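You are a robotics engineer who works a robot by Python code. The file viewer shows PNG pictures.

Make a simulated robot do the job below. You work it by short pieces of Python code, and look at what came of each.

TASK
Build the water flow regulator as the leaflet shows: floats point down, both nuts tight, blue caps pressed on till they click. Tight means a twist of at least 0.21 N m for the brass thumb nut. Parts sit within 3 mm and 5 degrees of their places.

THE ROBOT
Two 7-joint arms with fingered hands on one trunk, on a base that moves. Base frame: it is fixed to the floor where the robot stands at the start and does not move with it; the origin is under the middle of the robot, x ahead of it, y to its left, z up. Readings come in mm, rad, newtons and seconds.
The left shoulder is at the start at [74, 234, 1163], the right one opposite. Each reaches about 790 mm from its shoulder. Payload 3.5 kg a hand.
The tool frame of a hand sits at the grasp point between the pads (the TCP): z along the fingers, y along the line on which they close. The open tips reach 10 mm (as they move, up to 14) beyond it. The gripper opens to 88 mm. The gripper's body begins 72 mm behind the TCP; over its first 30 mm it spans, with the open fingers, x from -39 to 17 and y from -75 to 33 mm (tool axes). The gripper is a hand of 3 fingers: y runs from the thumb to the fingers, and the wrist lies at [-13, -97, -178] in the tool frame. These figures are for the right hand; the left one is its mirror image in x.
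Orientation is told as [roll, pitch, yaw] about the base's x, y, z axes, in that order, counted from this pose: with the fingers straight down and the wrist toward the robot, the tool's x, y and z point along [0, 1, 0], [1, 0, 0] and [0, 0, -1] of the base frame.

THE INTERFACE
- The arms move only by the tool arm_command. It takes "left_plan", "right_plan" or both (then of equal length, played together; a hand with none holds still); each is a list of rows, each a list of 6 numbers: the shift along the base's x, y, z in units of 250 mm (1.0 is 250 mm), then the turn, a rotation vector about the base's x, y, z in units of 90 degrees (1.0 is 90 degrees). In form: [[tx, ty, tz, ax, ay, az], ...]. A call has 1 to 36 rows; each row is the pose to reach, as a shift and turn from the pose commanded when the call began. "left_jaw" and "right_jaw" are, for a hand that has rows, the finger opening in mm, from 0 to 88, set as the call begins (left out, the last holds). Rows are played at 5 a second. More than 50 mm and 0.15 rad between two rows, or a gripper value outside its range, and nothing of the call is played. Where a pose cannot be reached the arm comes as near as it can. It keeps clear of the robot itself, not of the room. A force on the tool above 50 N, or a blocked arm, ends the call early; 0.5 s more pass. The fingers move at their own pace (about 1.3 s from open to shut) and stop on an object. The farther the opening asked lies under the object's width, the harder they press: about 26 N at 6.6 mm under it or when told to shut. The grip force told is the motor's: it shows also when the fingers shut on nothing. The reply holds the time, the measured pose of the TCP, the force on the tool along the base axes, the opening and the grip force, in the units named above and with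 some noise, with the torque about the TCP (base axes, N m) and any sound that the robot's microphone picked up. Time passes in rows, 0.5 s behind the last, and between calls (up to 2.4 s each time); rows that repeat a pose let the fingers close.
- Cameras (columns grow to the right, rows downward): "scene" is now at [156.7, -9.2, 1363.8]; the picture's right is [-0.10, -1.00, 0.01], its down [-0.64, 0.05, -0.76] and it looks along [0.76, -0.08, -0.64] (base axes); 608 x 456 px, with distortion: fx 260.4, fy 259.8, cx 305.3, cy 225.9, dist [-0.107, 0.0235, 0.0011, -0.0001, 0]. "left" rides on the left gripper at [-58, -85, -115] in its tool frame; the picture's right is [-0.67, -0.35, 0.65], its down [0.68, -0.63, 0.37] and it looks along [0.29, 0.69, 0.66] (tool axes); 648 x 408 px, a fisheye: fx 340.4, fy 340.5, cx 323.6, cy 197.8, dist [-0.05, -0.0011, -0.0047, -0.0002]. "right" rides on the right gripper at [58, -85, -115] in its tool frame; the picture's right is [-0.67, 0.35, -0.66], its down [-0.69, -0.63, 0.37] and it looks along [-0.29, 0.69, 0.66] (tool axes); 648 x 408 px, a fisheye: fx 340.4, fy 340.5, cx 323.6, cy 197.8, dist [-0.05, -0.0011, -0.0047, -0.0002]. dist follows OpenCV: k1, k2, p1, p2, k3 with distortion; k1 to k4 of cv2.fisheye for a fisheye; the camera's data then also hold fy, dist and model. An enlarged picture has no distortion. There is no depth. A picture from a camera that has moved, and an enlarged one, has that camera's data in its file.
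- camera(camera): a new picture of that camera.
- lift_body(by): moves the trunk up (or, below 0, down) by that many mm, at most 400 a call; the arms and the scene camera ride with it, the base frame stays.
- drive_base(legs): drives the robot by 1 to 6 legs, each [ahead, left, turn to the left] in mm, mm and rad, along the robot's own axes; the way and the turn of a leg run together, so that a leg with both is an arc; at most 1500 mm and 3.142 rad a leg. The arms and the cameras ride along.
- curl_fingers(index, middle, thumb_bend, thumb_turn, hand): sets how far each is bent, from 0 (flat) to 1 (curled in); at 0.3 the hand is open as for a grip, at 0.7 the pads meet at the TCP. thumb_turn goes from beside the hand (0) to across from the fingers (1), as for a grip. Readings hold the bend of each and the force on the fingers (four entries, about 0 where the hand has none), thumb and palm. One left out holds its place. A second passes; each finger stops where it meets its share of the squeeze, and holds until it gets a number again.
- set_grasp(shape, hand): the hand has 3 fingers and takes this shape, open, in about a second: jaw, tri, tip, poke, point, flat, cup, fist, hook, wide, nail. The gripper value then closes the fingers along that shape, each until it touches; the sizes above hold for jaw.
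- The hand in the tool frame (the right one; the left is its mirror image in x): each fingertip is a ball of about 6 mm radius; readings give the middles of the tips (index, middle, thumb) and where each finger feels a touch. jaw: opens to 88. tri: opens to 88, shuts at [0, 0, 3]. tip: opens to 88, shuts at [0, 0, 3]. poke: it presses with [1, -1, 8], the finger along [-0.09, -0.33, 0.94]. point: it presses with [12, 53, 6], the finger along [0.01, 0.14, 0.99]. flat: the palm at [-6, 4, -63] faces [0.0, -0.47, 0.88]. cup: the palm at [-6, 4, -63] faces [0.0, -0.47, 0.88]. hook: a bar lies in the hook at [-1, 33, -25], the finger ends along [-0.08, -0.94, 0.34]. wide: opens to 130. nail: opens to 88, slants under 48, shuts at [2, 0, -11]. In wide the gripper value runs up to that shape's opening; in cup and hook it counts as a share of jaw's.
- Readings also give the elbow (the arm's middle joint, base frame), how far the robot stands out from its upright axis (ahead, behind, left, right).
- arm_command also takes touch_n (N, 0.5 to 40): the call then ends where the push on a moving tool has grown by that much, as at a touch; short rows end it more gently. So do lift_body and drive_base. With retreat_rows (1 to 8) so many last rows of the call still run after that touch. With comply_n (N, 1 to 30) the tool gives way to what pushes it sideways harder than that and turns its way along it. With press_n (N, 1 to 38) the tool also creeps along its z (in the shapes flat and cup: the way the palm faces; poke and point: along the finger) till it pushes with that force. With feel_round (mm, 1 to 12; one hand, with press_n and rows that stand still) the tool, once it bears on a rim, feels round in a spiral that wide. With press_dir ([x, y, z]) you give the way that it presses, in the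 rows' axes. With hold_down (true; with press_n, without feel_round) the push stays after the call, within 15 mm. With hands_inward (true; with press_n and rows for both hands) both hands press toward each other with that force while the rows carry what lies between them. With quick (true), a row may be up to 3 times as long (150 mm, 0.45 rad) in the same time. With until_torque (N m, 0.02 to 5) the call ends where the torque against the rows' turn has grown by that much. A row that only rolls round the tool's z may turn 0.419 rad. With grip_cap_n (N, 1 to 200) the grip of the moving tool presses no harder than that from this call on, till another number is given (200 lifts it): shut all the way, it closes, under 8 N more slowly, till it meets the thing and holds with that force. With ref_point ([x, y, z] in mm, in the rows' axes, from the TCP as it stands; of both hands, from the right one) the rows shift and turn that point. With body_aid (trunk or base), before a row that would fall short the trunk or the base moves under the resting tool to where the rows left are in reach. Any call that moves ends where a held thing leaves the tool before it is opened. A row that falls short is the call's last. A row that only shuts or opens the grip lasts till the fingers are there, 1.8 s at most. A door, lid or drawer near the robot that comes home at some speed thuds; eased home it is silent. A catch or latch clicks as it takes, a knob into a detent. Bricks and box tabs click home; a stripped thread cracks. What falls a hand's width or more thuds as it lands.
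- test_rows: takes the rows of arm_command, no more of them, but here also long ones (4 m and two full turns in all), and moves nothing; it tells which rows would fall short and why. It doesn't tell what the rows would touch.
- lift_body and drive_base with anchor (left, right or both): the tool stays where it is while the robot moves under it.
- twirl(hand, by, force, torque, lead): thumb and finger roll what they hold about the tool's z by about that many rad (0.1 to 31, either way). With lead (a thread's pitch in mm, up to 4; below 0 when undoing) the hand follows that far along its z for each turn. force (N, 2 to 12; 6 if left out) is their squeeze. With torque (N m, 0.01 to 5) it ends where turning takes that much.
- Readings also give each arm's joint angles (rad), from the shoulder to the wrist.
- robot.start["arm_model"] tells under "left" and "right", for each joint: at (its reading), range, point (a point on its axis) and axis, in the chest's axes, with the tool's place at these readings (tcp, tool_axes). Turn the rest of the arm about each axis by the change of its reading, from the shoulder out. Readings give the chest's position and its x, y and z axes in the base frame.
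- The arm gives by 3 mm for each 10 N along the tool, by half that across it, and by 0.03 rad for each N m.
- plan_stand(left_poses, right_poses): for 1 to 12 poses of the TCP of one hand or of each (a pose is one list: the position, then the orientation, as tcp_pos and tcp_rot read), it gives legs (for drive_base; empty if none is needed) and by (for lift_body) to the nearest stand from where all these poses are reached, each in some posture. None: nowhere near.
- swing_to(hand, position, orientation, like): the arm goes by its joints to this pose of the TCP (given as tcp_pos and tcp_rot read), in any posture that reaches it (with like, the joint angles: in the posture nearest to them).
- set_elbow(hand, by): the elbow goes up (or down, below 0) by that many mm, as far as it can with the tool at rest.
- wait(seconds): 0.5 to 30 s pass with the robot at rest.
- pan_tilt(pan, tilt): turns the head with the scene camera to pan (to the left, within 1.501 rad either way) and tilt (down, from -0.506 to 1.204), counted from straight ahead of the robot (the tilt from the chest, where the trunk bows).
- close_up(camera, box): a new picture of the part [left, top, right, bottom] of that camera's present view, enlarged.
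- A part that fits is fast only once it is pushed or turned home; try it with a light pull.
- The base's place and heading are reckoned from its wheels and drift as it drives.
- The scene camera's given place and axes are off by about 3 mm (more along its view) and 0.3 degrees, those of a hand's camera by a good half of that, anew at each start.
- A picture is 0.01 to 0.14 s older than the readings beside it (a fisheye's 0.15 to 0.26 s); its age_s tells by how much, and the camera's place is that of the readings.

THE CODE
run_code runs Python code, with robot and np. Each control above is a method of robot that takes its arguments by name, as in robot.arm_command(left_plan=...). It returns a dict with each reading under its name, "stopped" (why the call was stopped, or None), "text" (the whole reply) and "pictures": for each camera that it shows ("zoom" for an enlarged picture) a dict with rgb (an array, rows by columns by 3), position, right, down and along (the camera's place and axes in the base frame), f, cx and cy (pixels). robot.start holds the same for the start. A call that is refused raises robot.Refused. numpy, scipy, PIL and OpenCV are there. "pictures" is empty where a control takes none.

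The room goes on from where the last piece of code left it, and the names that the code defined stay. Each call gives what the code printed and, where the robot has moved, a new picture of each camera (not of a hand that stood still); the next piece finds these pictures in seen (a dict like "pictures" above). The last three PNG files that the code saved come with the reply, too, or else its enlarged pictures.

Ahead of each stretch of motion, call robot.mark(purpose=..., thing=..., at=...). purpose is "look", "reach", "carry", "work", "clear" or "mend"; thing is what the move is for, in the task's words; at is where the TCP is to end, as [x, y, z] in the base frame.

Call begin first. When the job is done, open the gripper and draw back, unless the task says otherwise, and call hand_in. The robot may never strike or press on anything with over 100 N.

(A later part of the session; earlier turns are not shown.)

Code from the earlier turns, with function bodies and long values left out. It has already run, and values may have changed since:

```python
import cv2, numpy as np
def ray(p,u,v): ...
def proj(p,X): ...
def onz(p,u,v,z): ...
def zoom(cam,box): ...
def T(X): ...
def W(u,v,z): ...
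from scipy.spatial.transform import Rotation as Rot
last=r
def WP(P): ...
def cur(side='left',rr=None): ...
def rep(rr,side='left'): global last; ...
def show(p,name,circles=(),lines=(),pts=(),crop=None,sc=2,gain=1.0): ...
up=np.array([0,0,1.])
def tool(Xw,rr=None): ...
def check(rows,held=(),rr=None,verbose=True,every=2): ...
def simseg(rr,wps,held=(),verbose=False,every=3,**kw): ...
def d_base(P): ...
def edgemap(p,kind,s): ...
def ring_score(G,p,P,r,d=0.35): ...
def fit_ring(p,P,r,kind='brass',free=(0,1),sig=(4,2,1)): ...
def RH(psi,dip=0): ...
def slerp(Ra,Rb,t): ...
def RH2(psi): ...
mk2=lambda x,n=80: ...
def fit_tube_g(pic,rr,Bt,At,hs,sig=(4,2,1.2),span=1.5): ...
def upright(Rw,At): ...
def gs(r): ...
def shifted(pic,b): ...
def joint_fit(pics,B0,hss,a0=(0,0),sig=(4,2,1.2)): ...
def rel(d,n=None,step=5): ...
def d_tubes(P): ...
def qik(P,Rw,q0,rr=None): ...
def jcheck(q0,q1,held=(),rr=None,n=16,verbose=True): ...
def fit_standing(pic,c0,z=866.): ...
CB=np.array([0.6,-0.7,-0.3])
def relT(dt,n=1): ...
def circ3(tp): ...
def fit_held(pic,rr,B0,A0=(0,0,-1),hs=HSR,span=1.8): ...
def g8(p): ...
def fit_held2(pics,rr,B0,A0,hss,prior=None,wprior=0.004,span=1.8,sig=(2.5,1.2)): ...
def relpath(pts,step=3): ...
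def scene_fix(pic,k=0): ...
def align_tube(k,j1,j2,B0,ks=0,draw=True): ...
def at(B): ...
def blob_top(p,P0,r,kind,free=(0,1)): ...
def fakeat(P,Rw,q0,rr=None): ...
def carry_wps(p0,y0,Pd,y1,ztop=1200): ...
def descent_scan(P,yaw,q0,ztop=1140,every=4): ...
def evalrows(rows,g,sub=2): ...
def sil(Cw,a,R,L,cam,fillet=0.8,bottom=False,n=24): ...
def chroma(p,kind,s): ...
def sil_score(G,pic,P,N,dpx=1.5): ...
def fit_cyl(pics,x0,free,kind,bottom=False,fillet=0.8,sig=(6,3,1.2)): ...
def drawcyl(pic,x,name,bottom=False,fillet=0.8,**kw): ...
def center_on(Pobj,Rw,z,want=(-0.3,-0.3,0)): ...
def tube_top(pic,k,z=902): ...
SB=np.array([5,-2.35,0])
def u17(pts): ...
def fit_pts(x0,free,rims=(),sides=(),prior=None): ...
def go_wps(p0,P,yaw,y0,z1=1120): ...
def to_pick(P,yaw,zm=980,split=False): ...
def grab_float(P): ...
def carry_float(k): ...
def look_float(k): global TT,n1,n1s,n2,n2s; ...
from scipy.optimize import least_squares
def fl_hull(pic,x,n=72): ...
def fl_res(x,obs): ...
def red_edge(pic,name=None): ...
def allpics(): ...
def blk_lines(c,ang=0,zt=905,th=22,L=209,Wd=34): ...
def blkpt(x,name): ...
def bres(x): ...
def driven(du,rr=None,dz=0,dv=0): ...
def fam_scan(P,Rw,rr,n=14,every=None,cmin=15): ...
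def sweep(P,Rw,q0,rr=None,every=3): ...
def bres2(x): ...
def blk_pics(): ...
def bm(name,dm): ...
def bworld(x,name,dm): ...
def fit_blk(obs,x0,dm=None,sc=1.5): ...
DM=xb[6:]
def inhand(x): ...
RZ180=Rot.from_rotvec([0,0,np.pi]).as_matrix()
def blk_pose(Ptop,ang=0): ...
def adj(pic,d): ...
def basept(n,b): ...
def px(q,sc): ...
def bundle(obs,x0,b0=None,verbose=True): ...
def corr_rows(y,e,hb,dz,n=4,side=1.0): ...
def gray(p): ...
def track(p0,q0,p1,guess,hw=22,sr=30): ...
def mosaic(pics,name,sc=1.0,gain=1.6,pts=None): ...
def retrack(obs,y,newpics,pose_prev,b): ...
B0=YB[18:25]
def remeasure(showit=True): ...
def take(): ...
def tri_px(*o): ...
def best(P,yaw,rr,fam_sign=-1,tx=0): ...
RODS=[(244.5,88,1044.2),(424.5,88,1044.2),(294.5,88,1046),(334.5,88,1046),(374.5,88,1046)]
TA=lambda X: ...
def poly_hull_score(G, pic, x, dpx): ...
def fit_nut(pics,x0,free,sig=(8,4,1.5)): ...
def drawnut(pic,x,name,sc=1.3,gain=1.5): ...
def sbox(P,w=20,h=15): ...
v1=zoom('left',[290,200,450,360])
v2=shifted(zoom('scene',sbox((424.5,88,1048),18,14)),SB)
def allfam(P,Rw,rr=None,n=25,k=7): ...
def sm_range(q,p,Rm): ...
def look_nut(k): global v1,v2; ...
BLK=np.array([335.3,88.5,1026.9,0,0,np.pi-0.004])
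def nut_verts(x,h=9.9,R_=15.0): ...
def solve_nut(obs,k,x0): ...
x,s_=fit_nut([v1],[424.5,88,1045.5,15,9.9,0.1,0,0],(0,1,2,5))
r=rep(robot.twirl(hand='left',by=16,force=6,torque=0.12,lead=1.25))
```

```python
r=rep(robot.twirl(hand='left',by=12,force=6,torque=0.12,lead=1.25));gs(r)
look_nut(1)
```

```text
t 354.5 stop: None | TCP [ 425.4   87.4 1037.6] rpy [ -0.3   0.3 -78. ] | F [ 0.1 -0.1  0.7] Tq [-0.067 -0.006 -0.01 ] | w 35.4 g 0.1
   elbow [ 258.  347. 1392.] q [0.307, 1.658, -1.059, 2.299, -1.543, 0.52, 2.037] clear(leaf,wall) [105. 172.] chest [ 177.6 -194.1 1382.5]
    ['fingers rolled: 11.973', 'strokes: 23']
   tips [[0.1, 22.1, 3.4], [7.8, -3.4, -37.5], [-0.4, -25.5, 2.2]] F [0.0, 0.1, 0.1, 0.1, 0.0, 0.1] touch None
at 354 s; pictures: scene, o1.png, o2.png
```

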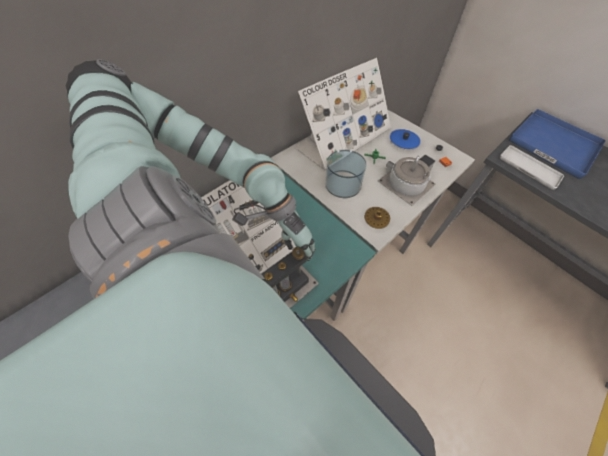

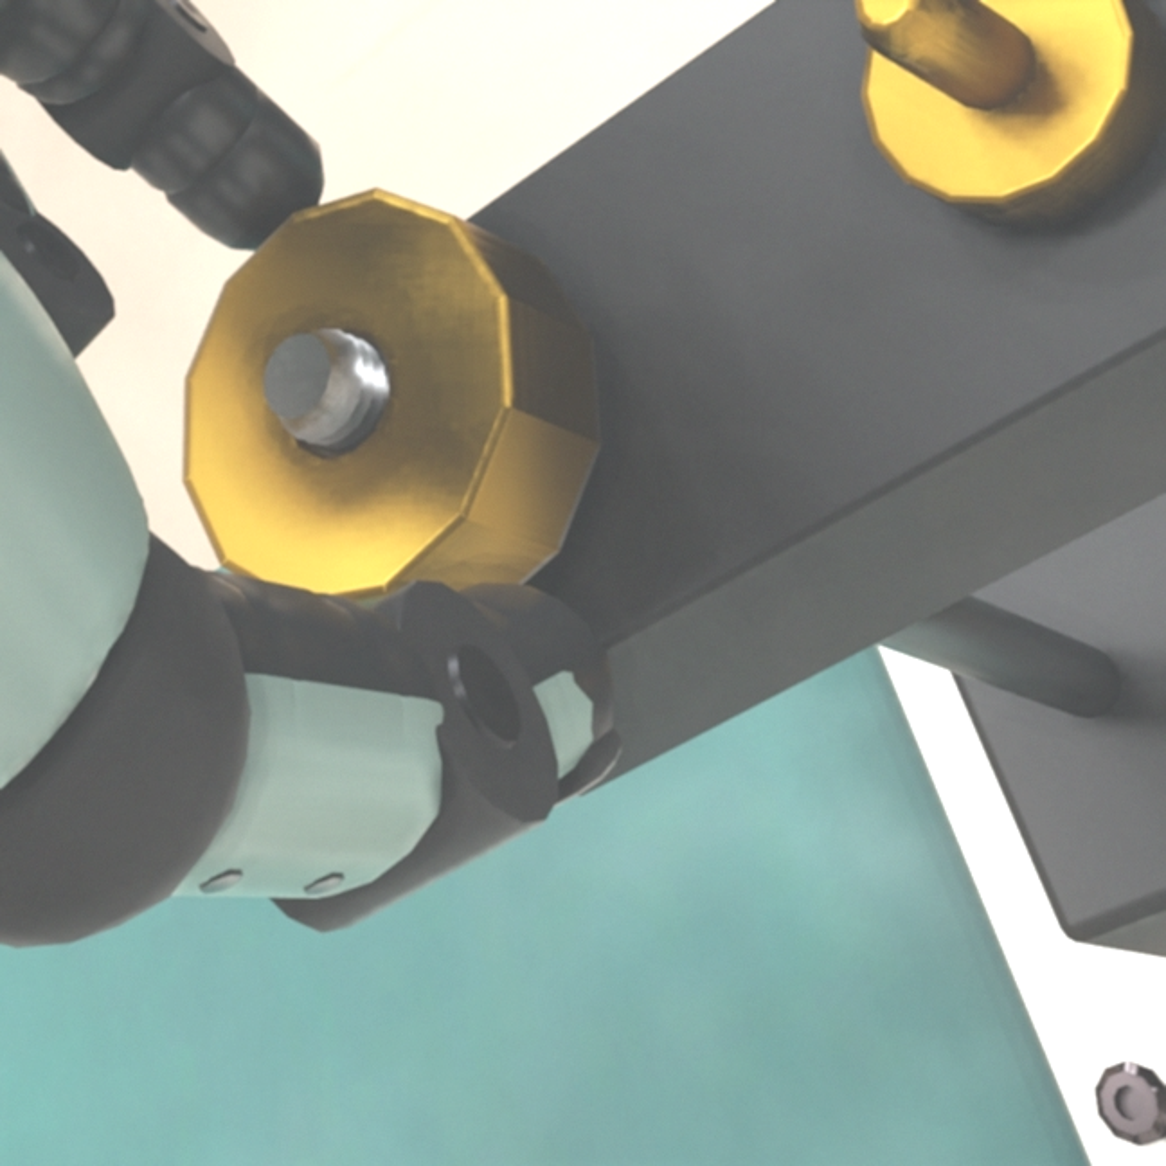

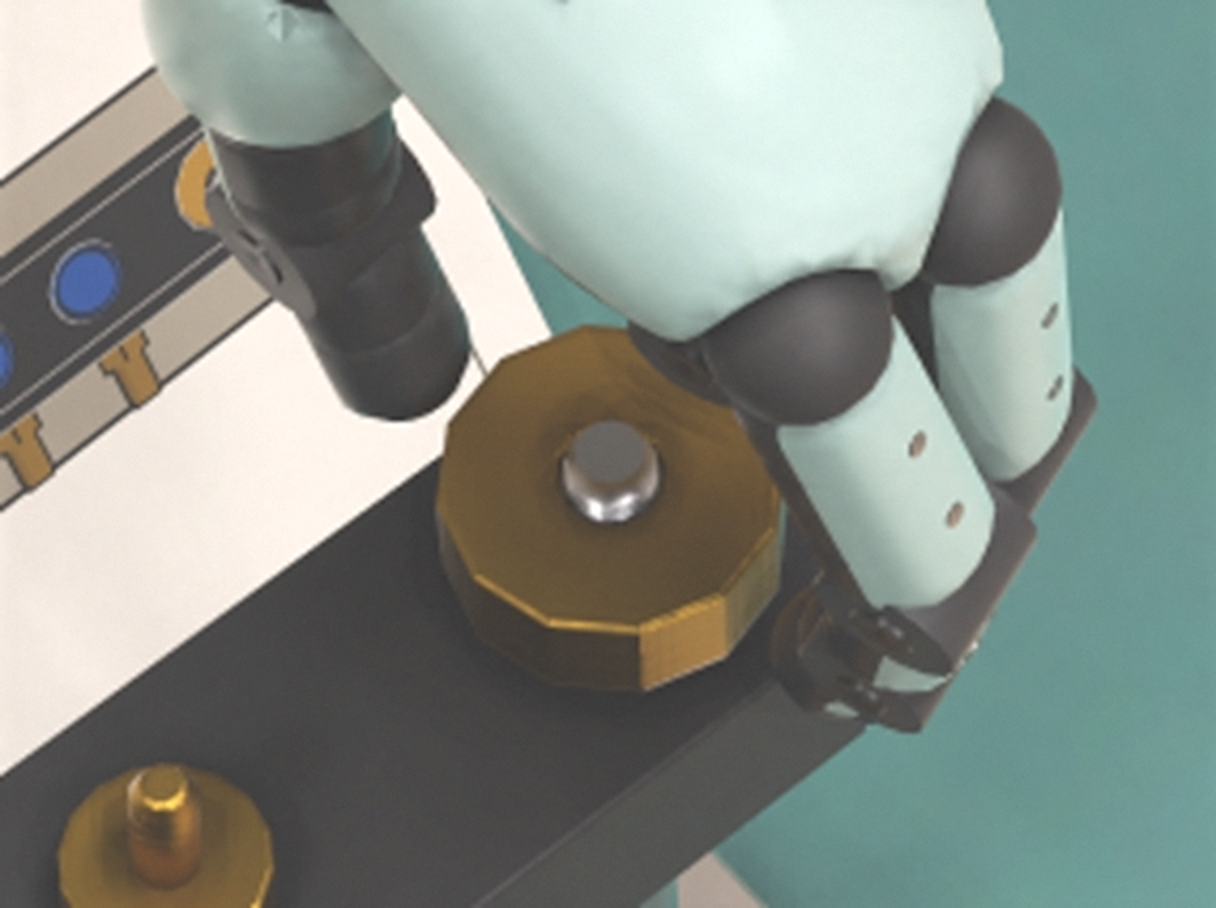

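```python
w0=robot.camera(camera='left')['pictures']['left'];show(w0,'o1',sc=2)
w1=zoom('left',[480,60,640,260]);show(w1,'o2',sc=1.8,gain=1.4,pts=[T(bworld(BLK,n,DM)) for n in ('s1','s2','k1','k2','c++t','c+-t','c+-b')]+[RODS[0]])
w2=shifted(zoom('scene',sbox((380,88,1000),35,30)),SB);show(w2,'o3',sc=2,gain=1.4,pts=[T(bworld(BLK,n,DM)) for n in ('s0','s1','k0','k1','c-+t','c-+b')]+[RODS[1]])
```

```text
at 354 s; pictures: o1.png, o2.png, o3.png
```

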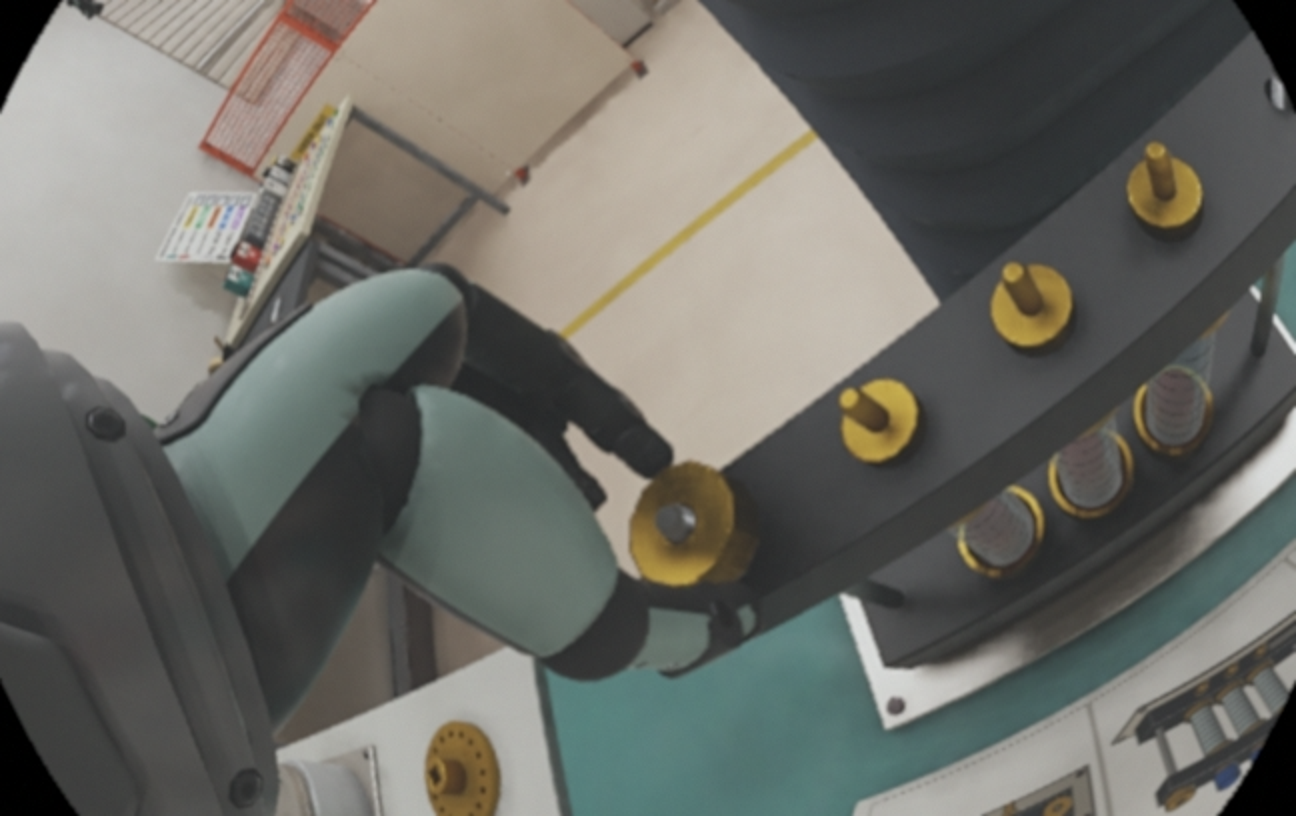

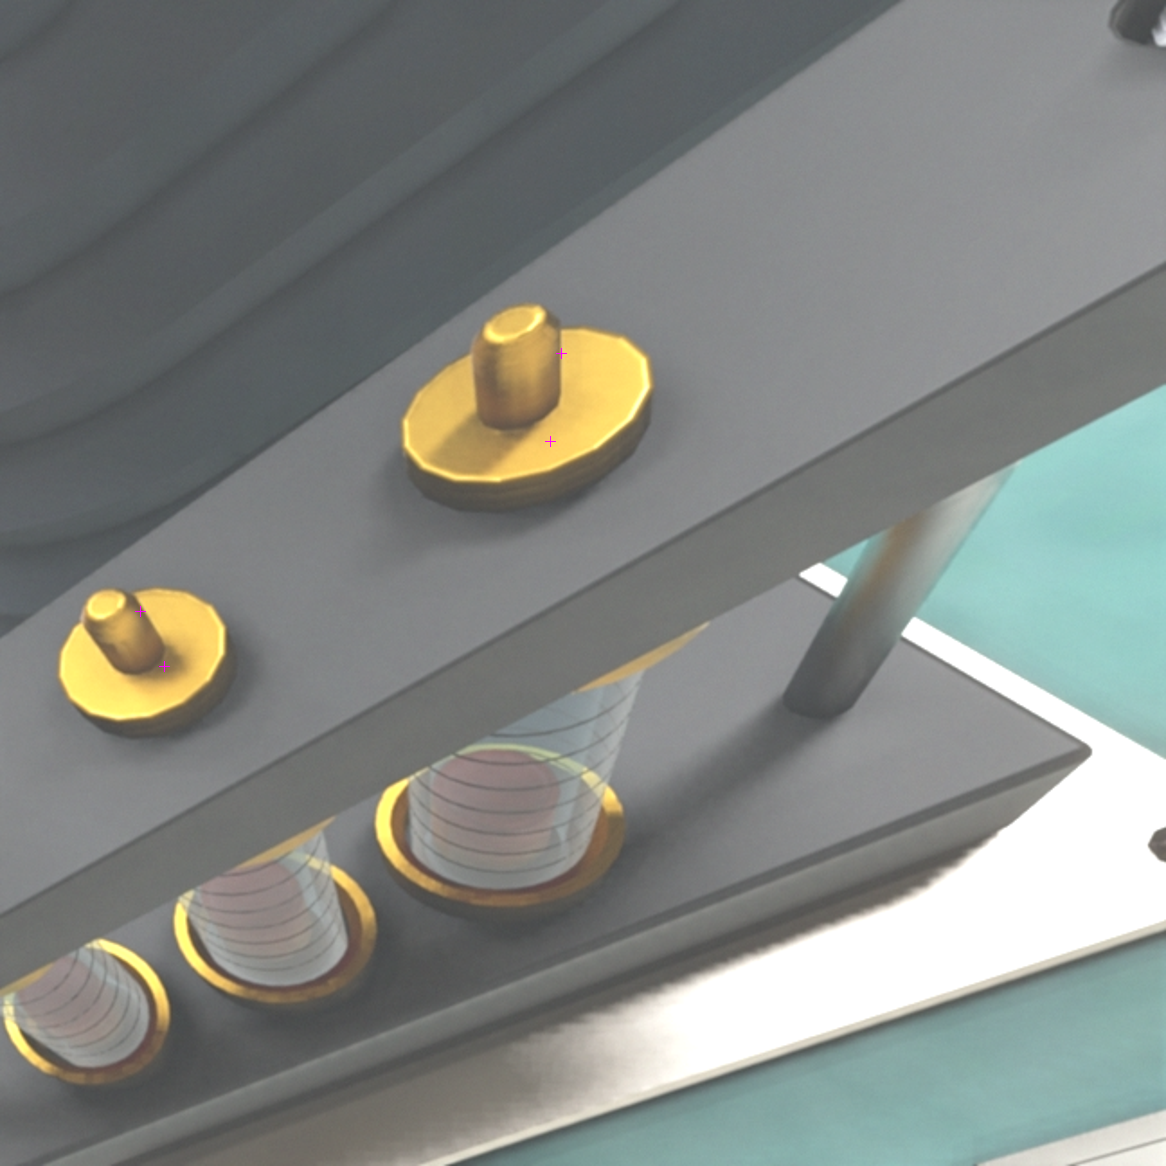

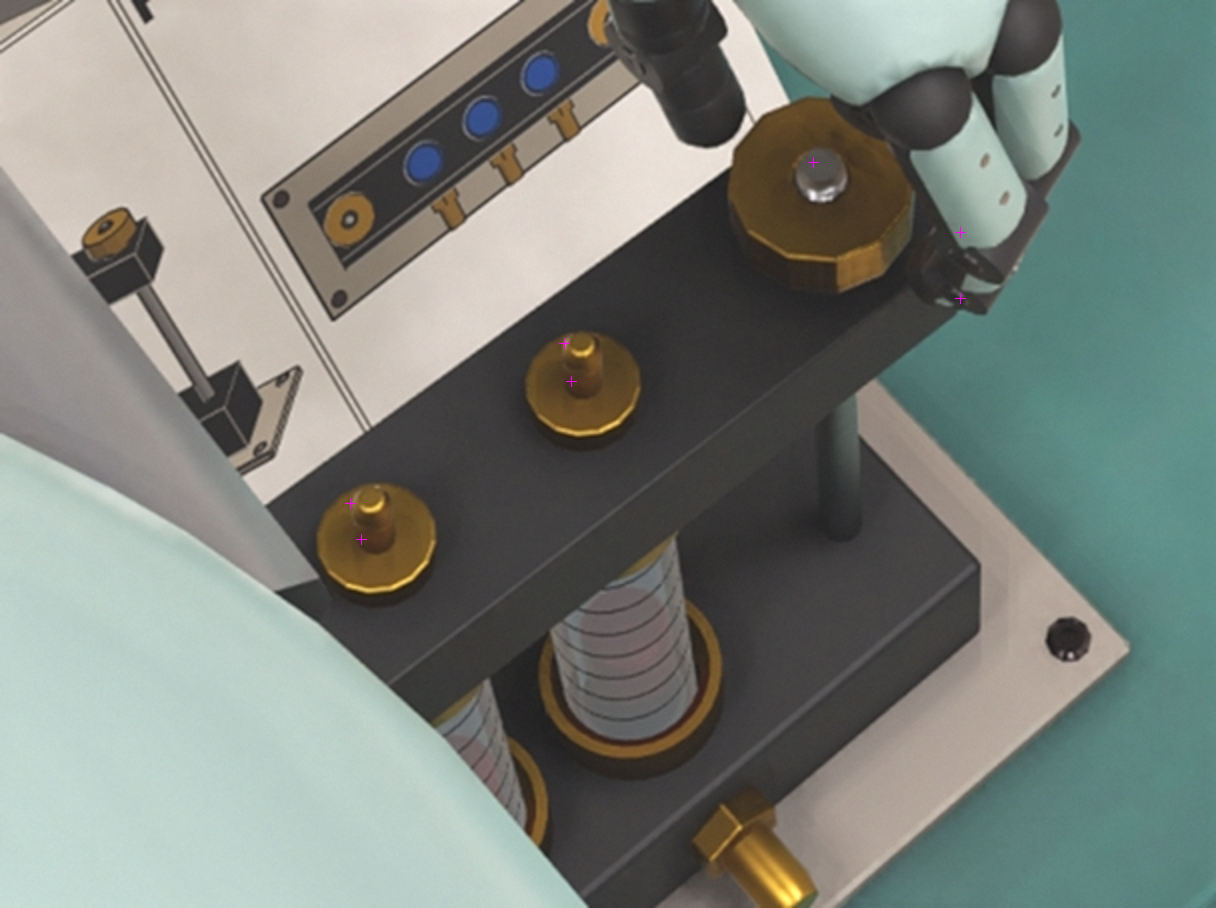

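```python
w3=zoom('left',[395,165,495,265]);show(w3,'o1',sc=1.3,gain=1.3)
obs=[('h',w1,1.8,{'s2':(516,320),'k2':(527,405),'s1':(105,604),'k1':(144,655),'Bc-+':(1092,751),'Bk0':(500,825),'Bk1':(276,928),'Bk2':(87,1011),'R1':([(783,703),(870,540)],[(852,708),(1018,465)])}),
('h',v1,1.8,{'k0':(997,75),'Bw++':(1131,1102),'Bc++':(1070,938),'R2':([(972,596),(1105,655)],[(890,648),(1080,714)])}),
('s',w2,2,{'s0':(582,344),'k0':(583,386),'s1':(370,498),'k1':(376,540),'Bw+-':(1069,638),'Bc+-':(980,565),'Bk2':(630,675),'R2':([(817,420),(823,530)],[(856,400),(861,525)])})]
y,e,hb=bundle(obs,BLK,B0)
print('block top at rods',[T(bworld(y,n,DM)).round(2) for n in ('h+','h-')])
```

```text
rms 0.26 max 1.05 base []
hand d [1.55 0.82 0.25] [-0.15  0.5  -0.23] scene d [5.71 3.61 1.97] [-0.1   0.63 -0.23]
block top [ 336.51   88.39 1030.91] rot err deg [1.15 4.93 0.34]
hole bottoms rel rods [  0.3    0.24 -27.99] [ -0.37   1.48 -43.45]
block top at rods [array([ 246.84,   87.77, 1038.64]), array([ 426.17,   89.01, 1023.17])]
at 354 s; pictures: o1.png
```

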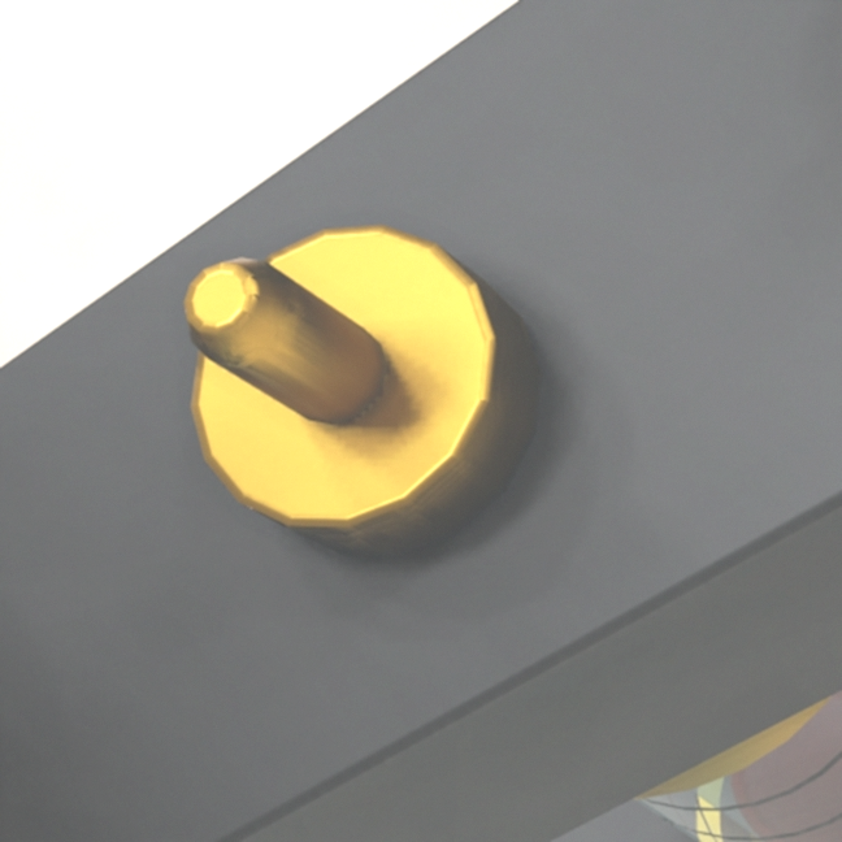

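```python
robot.mark(purpose='mend',thing='brass thumb nut on the right rod, backed off to level the top block',at=list(W(425,87.5,1039)))
v1p,v2p=v1,v2
r=rep(robot.twirl(hand='left',by=-6.3,force=7,lead=-1.25));gs(r)
look_nut(1)
w1=zoom('left',[480,60,640,260]);show(w1,'o3',sc=1.3,gain=1.4,pts=[T(bworld(BLK,n,DM)) for n in ('s1','s2','k1','k2','c++t','c+-t','c+-b')]+[RODS[0]])
```

```text
t 376.7 stop: the grip shut on nothing | TCP [ 425.2   86.8 1049.4] rpy [ -0.8  -0.2 136.5] | F [-0.1  0.1  1.4] Tq [ 0.014 -0.003 -0.02 ] | w 0.0 g 7.1
   elbow [ 443.  259. 1366.] q [1.185, 1.101, -1.73, 2.26, -2.285, 1.993, 0.012] clear(leaf,wall) [142. 261.] chest [ 177.3 -195.2 1382. ]
    ['fingers rolled: -1.518', 'strokes: 2', 'stopped: the grip shut on nothing']
   tips [[-0.7, 4.0, 2.5], [6.3, -3.1, -42.8], [0.1, -3.6, 2.2]] F [0.0, 0.0, 0.0, 0.1, 0.0, 0.1] touch None
at 377 s; pictures: scene, right, left, o1.png, o2.png, o3.png
```

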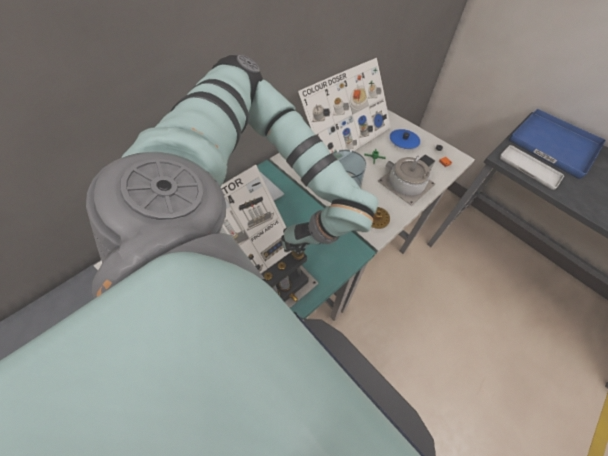

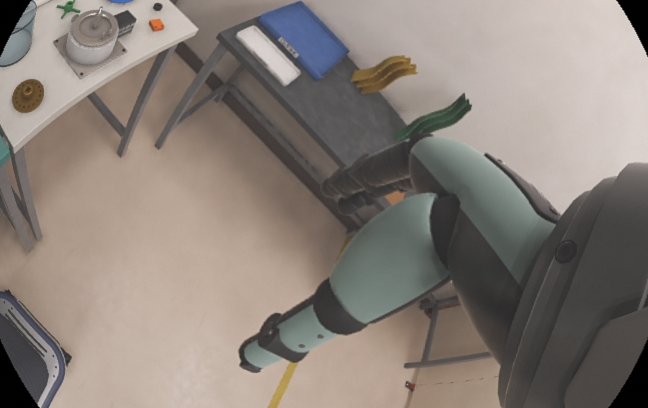

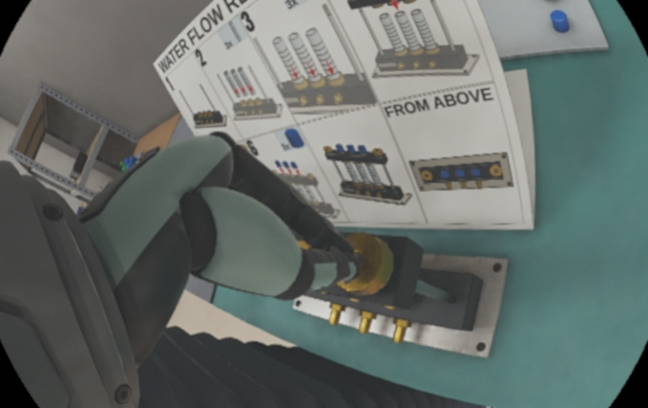

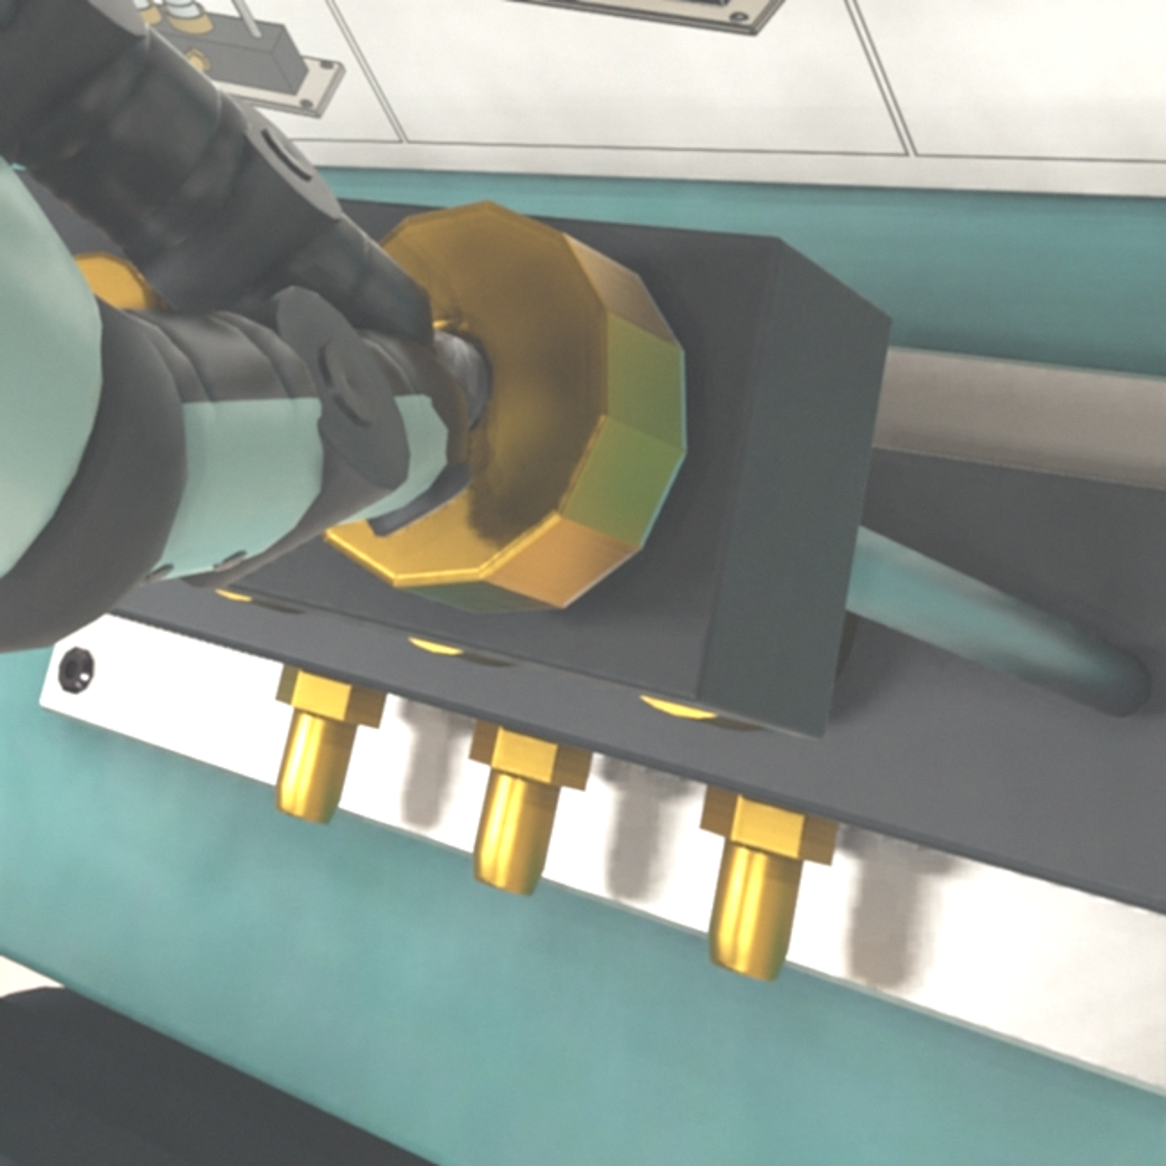

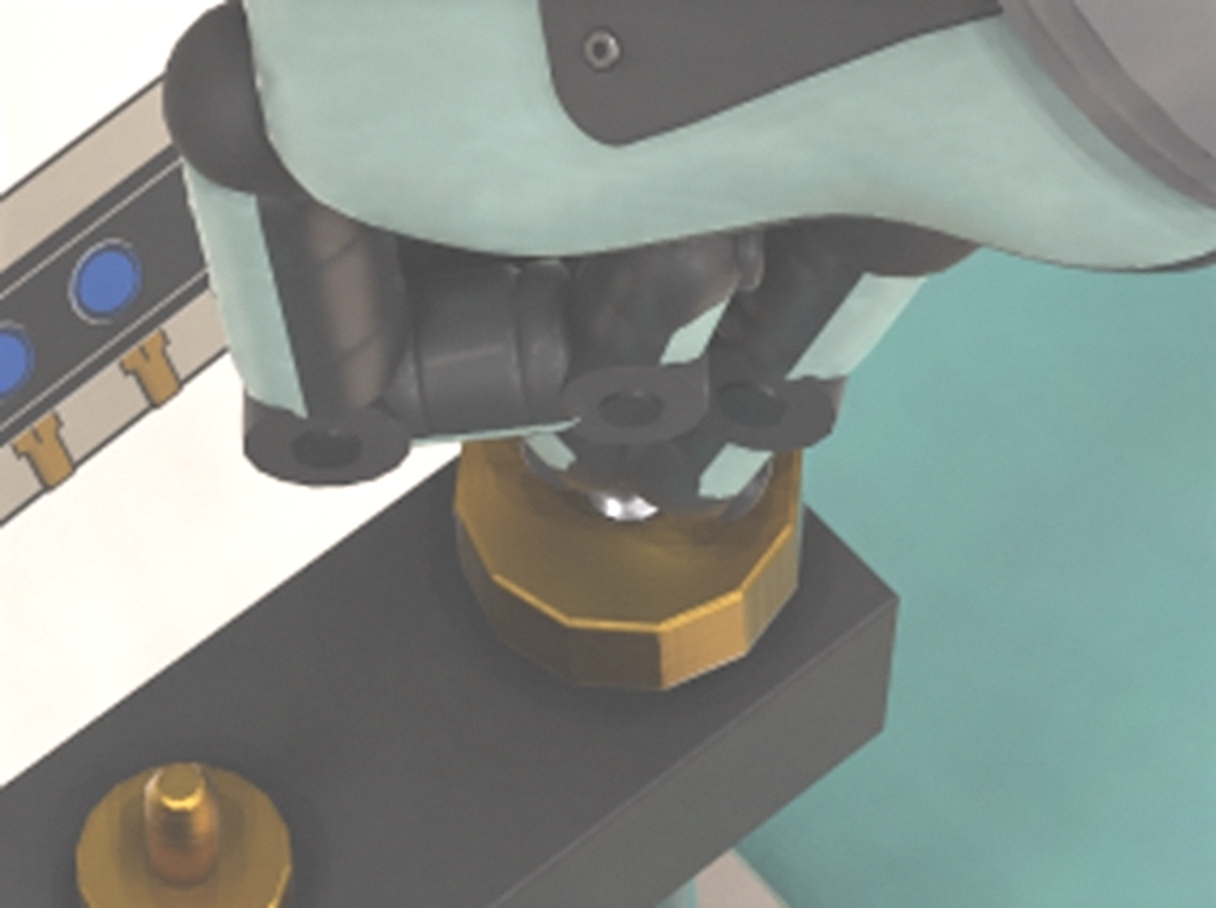

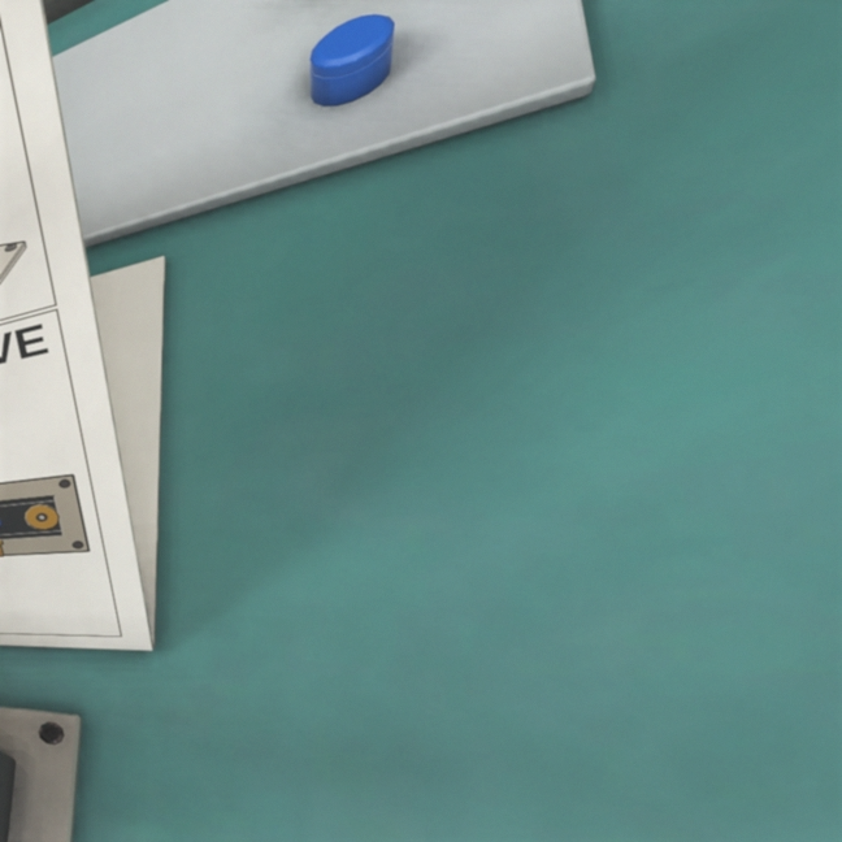

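```python
def solve_nb(obs,k,z0=1040,verbose=True):
    rod=np.array(RODS[k])
    def f(y):
        top,bot,ax=nut_verts(np.r_[rod[:2],y[0],y[1],0,0]);out=[]
        for i,(pic,sc,Ob) in enumerate(obs):
            p=adj(pic,np.r_[y[8+3*i:11+3*i],0,0,0]);s=np.linalg.norm(WP(rod)-p['position'])/p['f']
            for n,q in Ob.items():
                if n in('top','bot'):
                    Q=proj(p,top if n=='top' else bot)
                    for a in q: d=Q-px(a,sc);out+=list(d[np.argmin((d**2).sum(1))]*s)
                elif n=='rodtop': out+=list((proj(p,WP(rod))-px(q,sc))*s*2)
                elif n=='rod':
                    for a in q:
                        o_,r_=ray(p,*px(a,sc));nr=np.cross(r_,up);nr/=np.linalg.norm(nr);out.append(abs((WP(rod)-o_)@nr)-3.85)
                elif n[0]=='B': out+=list((proj(p,basept(n[1:],B0))-px(q,sc))*s*0.5)
                else: out+=list((proj(p,bworld(y[2:8],n,DM))-px(q,sc))*s)
        hb=[T(bworld(y[2:8],n,DM)) for n in ('h+','h-')]
        return np.r_[out,y[8:]*0.15,(hb[0][1]-88)*0.3,(hb[1][1]-88)*0.2]
    best=None
    for a in np.arange(0,30,6):
        o=least_squares(f,np.r_[z0,np.radians(a),BLK,np.zeros(3*len(obs))],x_scale='jac')
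        if best is None or o.cost<best.cost: best=o
    y=best.x;e=Rot.from_matrix(Rot.from_rotvec(y[5:8]).as_matrix()@RZ180).as_rotvec()
    hb=[T(bworld(y[2:8],n,DM)) for n in ('h+','h-')]
    print('nut top z',y[0].round(2),'ang',np.degrees(y[1]).round(1)%30,'block tilt',np.degrees(e).round(2),'holes',hb[0].round(1),hb[1].round(1),'nut top over block',(y[0]-hb[k][2]).round(2),'cams',y[8:].round(1),'rms',best.fun.std().round(2));return y
Oh={'top':[(491,201),(563,235),(606,314),(605,417),(560,513),(483,573),(396,584),(328,538)],'bot':[(640,272),(686,351),(686,453),(641,547),(565,607)],'rod':[(859,526),(1130,648),(846,608),(1108,712)],'c--t':(780,238),'c--b':(892,319),'c-+t':(696,697),'c-+b':(822,738),'Bw--':(75,668)}
Os={'top':[(456,508),(493,577),(570,622),(661,627),(741,593),(797,530)],'bot':[(661,689),(741,654),(797,585),(570,684)],'c-+t':(899,598),'c-+b':(885,728),'s0':(180,786),'k0':(183,855)}
ynb=solve_nb([(v1,1.8,Oh),(v2,2,Os)],1)
print(last['text'])
```

```text
nut top z 1038.72 ang 29.1 block tilt [0.42 3.52 0.34] holes [ 245.7   87.4 1033.5] [ 425.3   88.6 1022.4] nut top over block 16.29 cams [-1.8 -0.3  0.8 -1.4  0.3  0.9] rms 0.23
time: 376.7
left_tcp_pos: [1393.5, -402.6, 1049.4]
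left_tcp_rot: [-0.014, -0.004, 1.837]
left_ft_force: [0.0, 0.1, 1.4]
left_mean force: [-0.33, 0.74, 1.93]
left_ft_torque: [0.01, -0.01, -0.02]
left_gripper_width: 0.0
left_gripper_force: 7.1
left_shape: tip
left_bend: [0.7, 0.96, 0.7, 1.0]
left_finger forces: [0.0, 0.0, 0.0, 0.1, 0.0, 0.1]
left_fingertips: [[-0.7, 4.0, 2.5], [6.3, -3.1, -42.8], [0.1, -3.6, 2.2]]
left_joint angles: [1.185, 1.101, -1.73, 2.26, -2.285, 1.993, 0.012]
left_elbow: [1498.5, -264.7, 1365.8]
right_tcp_pos: [1301.3, -933.6, 1383.6]
right_tcp_rot: [-0.001, -0.003, -0.539]
right_ft_force: [-0.3, 0.4, -0.5]
right_mean force: [0.03, -0.09, 0.02]
right_ft_torque: [-0.02, -0.02, 0.0]
right_gripper_width: 87.3
right_gripper_force: 0.2
right_shape: jaw
right_bend: [0.3, 0.3, 0.3, 0.97]
right_finger forces: [0.1, 0.0, 0.1, 0.1, 0.1, 0.0]
right_fingertips: [[5.2, 49.0, 2.6], [-9.4, 50.2, 2.7], [-0.2, -49.2, 1.0]]
right_joint angles: [1.604, 1.431, -1.038, 2.157, -2.229, 1.775, -2.566]
right_elbow: [972.1, -1031.5, 1497.7]
trunk travel left (down, up): [-457.0, -3.0]
robot x, y, heading: [1063.8, -527.4, -0.541]
stands out: [480.0, 262.0, 524.0, 543.0]
chest position: [1035.2, -514.9, 1382.0]
chest axes: [[0.8576, -0.5144, -0.0014], [0.5144, 0.8576, 0.0001], [0.0012, -0.0008, 1.0]]
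head pan, tilt: [0.85, 0.979]
fingers rolled: -1.518
strokes: 2
stopped: the grip shut on nothing
at 377 s; pictures: none, as the robot has not moved
```

```python
def turn_rows(ang,step=0.14,dz=0,n=None):
    "ang>0: clockwise seen from above"
    n=n or int(np.ceil(abs(ang)/step))
    return [[0.,0.,float(dz*k/n/250),0.,0.,float(-ang*k/n/(np.pi/2))] for k in range(1,n+1)]
rows=[[float(a) for a in np.r_[0,0,2/250,0,0,0]]]*3+relpath([(0.8,0.9,-11)],step=4)
r=rep(robot.arm_command(left_plan=rows,left_jaw=42));gs(r)
v1=zoom('left',[290,200,450,360]);show(v1,'o1',sc=1.3,gain=1.4)
print(robot.test_rows(left_plan=turn_rows(-2.5))['text'][:300]);qs=check(turn_rows(-2.5),every=4)
```

```text
t 379.0 stop: None | TCP [ 426.5   88.6 1039.3] rpy [ -0.8  -0.2 136.5] | F [-0.1 -0.1  1.2] Tq [-0.005  0.009 -0.03 ] | w 41.2 g 0.0
   elbow [ 443.  258. 1359.] q [1.164, 1.087, -1.742, 2.234, -2.3, 1.972, 0.014] clear(leaf,wall) [135. 262.] chest [ 177.7 -195.1 1382.1]
    ["left joints allow a turn about the tool's z of: [1.047, -2.618]"]
   tips [[-0.3, 26.7, 4.9], [7.2, -3.5, -38.4], [0.6, -28.5, 1.6]] F [0.0, 0.0, 0.0, 0.1, 0.0, 0.0] touch None
every row is in reach
left fingertips at the last pose, as now bent (base frame): [[1385.0, -427.0, 1035.0], [1404.0, -401.0, 1078.0], [1405.0, -376.0, 1037.0]]
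0 [ 423.   88. 1041.] elb [ 433.  264. 1355.] [ 1.12  1.11 -1.68  2.2  -2.24  1.96  0.08] leaf,wall,rod,held [138. 255.  26. -23.] lim 0.31
4 [ 423.   88. 1041.] elb [ 394.  293. 1343.] [ 0.93  1.22 -1.45  2.11 -1.99  1.83  0.39] leaf,wall,rod,held [146. 226.  22. -23.] lim 0.4
8 [ 423.   88. 1041.] elb [ 347.  318. 1341.] [ 0.72  1.34 -1.23  2.09 -1.76  1.58  0.77] leaf,wall,rod,held [100. 201.  27. -23.] lim 0.42
12 [ 423.   88. 1041.] elb [ 299.  336. 1355.] [ 0.5   1.48 -1.07  2.14 -1.55  1.21  1.2 ] leaf,wall,rod,held [ 87. 183.  27. -23.] lim 0.38
16 [ 423.   88. 1041.] elb [ 261.  345. 1382.] [ 0.29  1.62 -0.98  2.24 -1.45  0.72  1.74] leaf,wall,rod,held [104. 174.  27. -23.] lim 0.27
17 [ 423.   88. 1041.] elb [ 255.  346. 1389.] [ 0.25  1.65 -0.98  2.28 -1.48  0.59  1.93] leaf,wall,rod,held [103. 173.  27. -23.] lim 0.23
rows 18 worst leaf,wall,rod/held,limit [ 87.26 173.01 -22.76   0.23]
at 379 s; pictures: scene, left, o1.png
```

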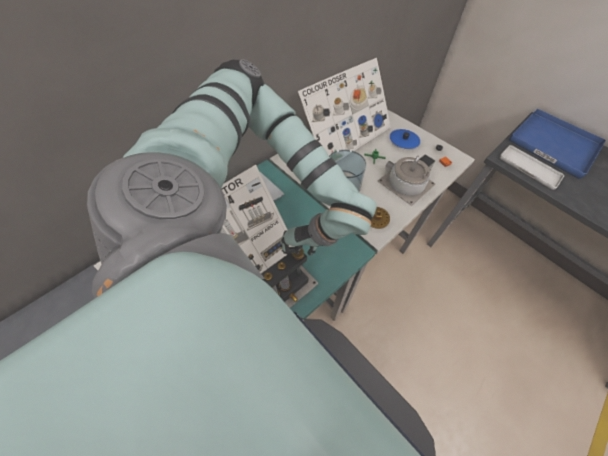

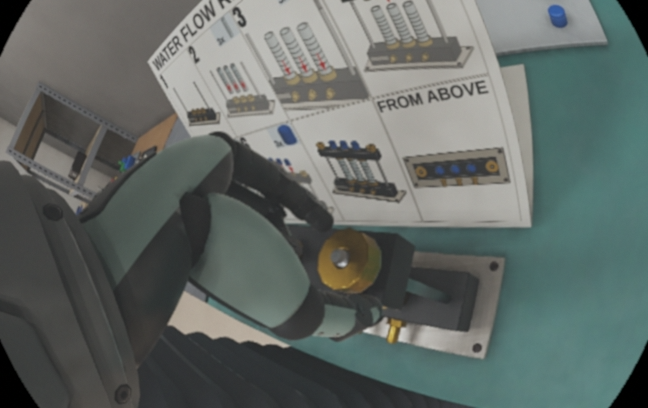

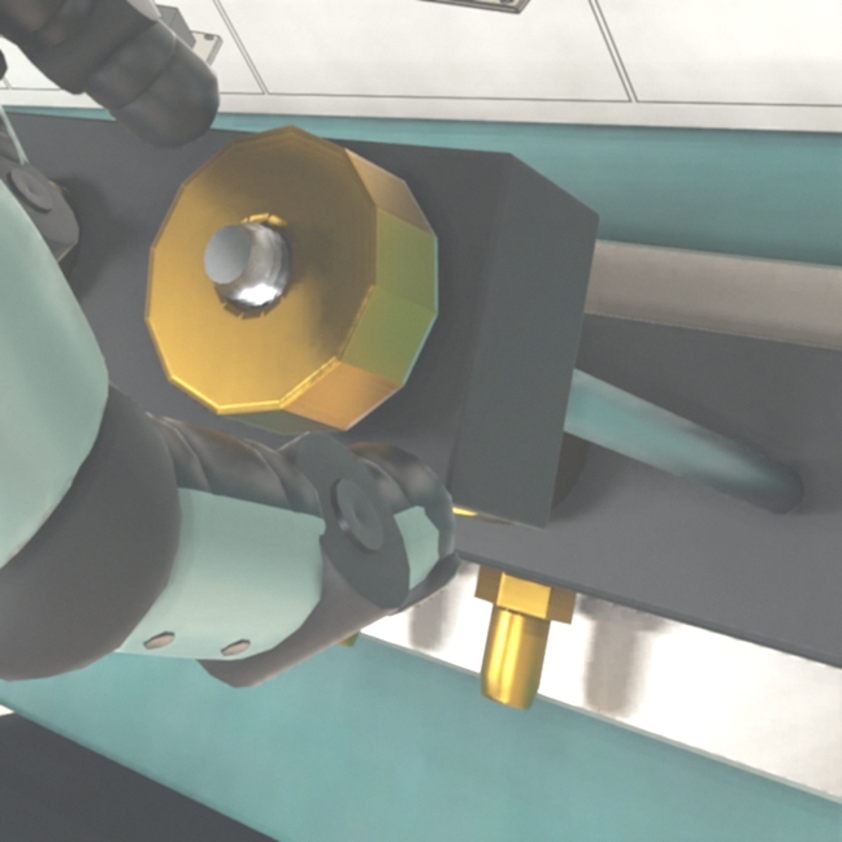

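```python
def nut_in_tool(pic,sc,tops,bots,z0):
    def f(y):
        top,bot,ax=nut_verts(np.r_[y,0,0]);out=[]
        for Q,q in ((proj(pic,top),tops),(proj(pic,bot),bots)):
            for a in q: d=Q-px(a,sc);out+=list(d[np.argmin((d**2).sum(1))])
        return np.array(out)
    c=T(onz(pic,*px(np.mean(tops,0),sc),z0));best=None
    for a in np.arange(0,30,6):
        o=least_squares(f,np.r_[T(cur()[0])[:2],z0,np.radians(a)],x_scale='jac')
        if best is None or o.cost<best.cost: best=o
    y=best.x;d=tool(WP(y[:3]))+CB;print('nut',y[:3].round(2),'ang',(np.degrees(y[3])%30).round(1),'in tool',d.round(2),'rms px',best.fun.std().round(2));return d,y
d,_=nut_in_tool(v1,1.3,[(290,126),(346,149),(377,208),(374,285),(339,359),(282,406),(219,414),(168,379),(146,317),(150,250),(181,185),(235,142)],[(405,179),(436,237),(438,313),(403,386),(346,430)],1040)
```

```text
nut [ 426.62   88.8  1039.44] ang 29.3 in tool [ 0.36 -0.6  -0.44] rms px 1.77
at 379 s; pictures: none, as the robot has not moved
```

```python
r=rep(robot.arm_command(left_plan=relT((0.2,-0.2,1.6))*6,left_jaw=0,grip_cap_n=11));gs(r)
r=rep(robot.arm_command(left_plan=turn_rows(-0.35,step=0.1)));gs(r)
look_nut(1)
```

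```text
t 380.7 stop: None | TCP [ 425.2   88.2 1037.4] rpy [ -0.8  -0.2 136.5] | F [-1.   1.5 -0.5] Tq [ 0.002  0.036 -0.03 ] | w 24.4 g 11.0
   elbow [ 444.  257. 1360.] q [1.161, 1.084, -1.744, 2.231, -2.304, 1.97, 0.016] clear(leaf,wall) [134. 262.] chest [ 177.5 -194.6 1382. ]
    ["left joints allow a turn about the tool's z of: [1.222, -2.618]"]
   tips [[-0.3, 18.6, 3.6], [7.3, -3.1, -44.8], [0.5, -16.5, 1.9]] F [10.5, 0.0, 0.0, 0.0, 8.9, 0.0] touch [[0.0, 15.4, 3.2], None, [-1.3, -12.3, 2.0]]
t 381.9 stop: None | TCP [ 424.9   88.4 1037.3] rpy [ -0.7  -0.4 156.2] | F [-0.3  2.2  1.6] Tq [ 0.007  0.027 -0.13 ] | w 23.9 g 11.7
   elbow [ 420.  274. 1348.] q [1.052, 1.148, -1.597, 2.161, -2.147, 1.918, 0.187] clear(leaf,wall) [141. 243.] chest [ 179.  -193.5 1382.2]
    ["left joints allow a turn about the tool's z of: [1.571, -2.269]"]
   tips [[-1.1, 18.0, 4.3], [6.5, -2.2, -48.9], [0.9, -17.4, 1.9]] F [11.8, 0.0, 0.0, 0.1, 10.3, 0.1] touch [[0.7, 15.1, 4.2], None, [-0.3, -12.3, 2.4]]
at 382 s; pictures: scene, left, o1.png, o2.png
```

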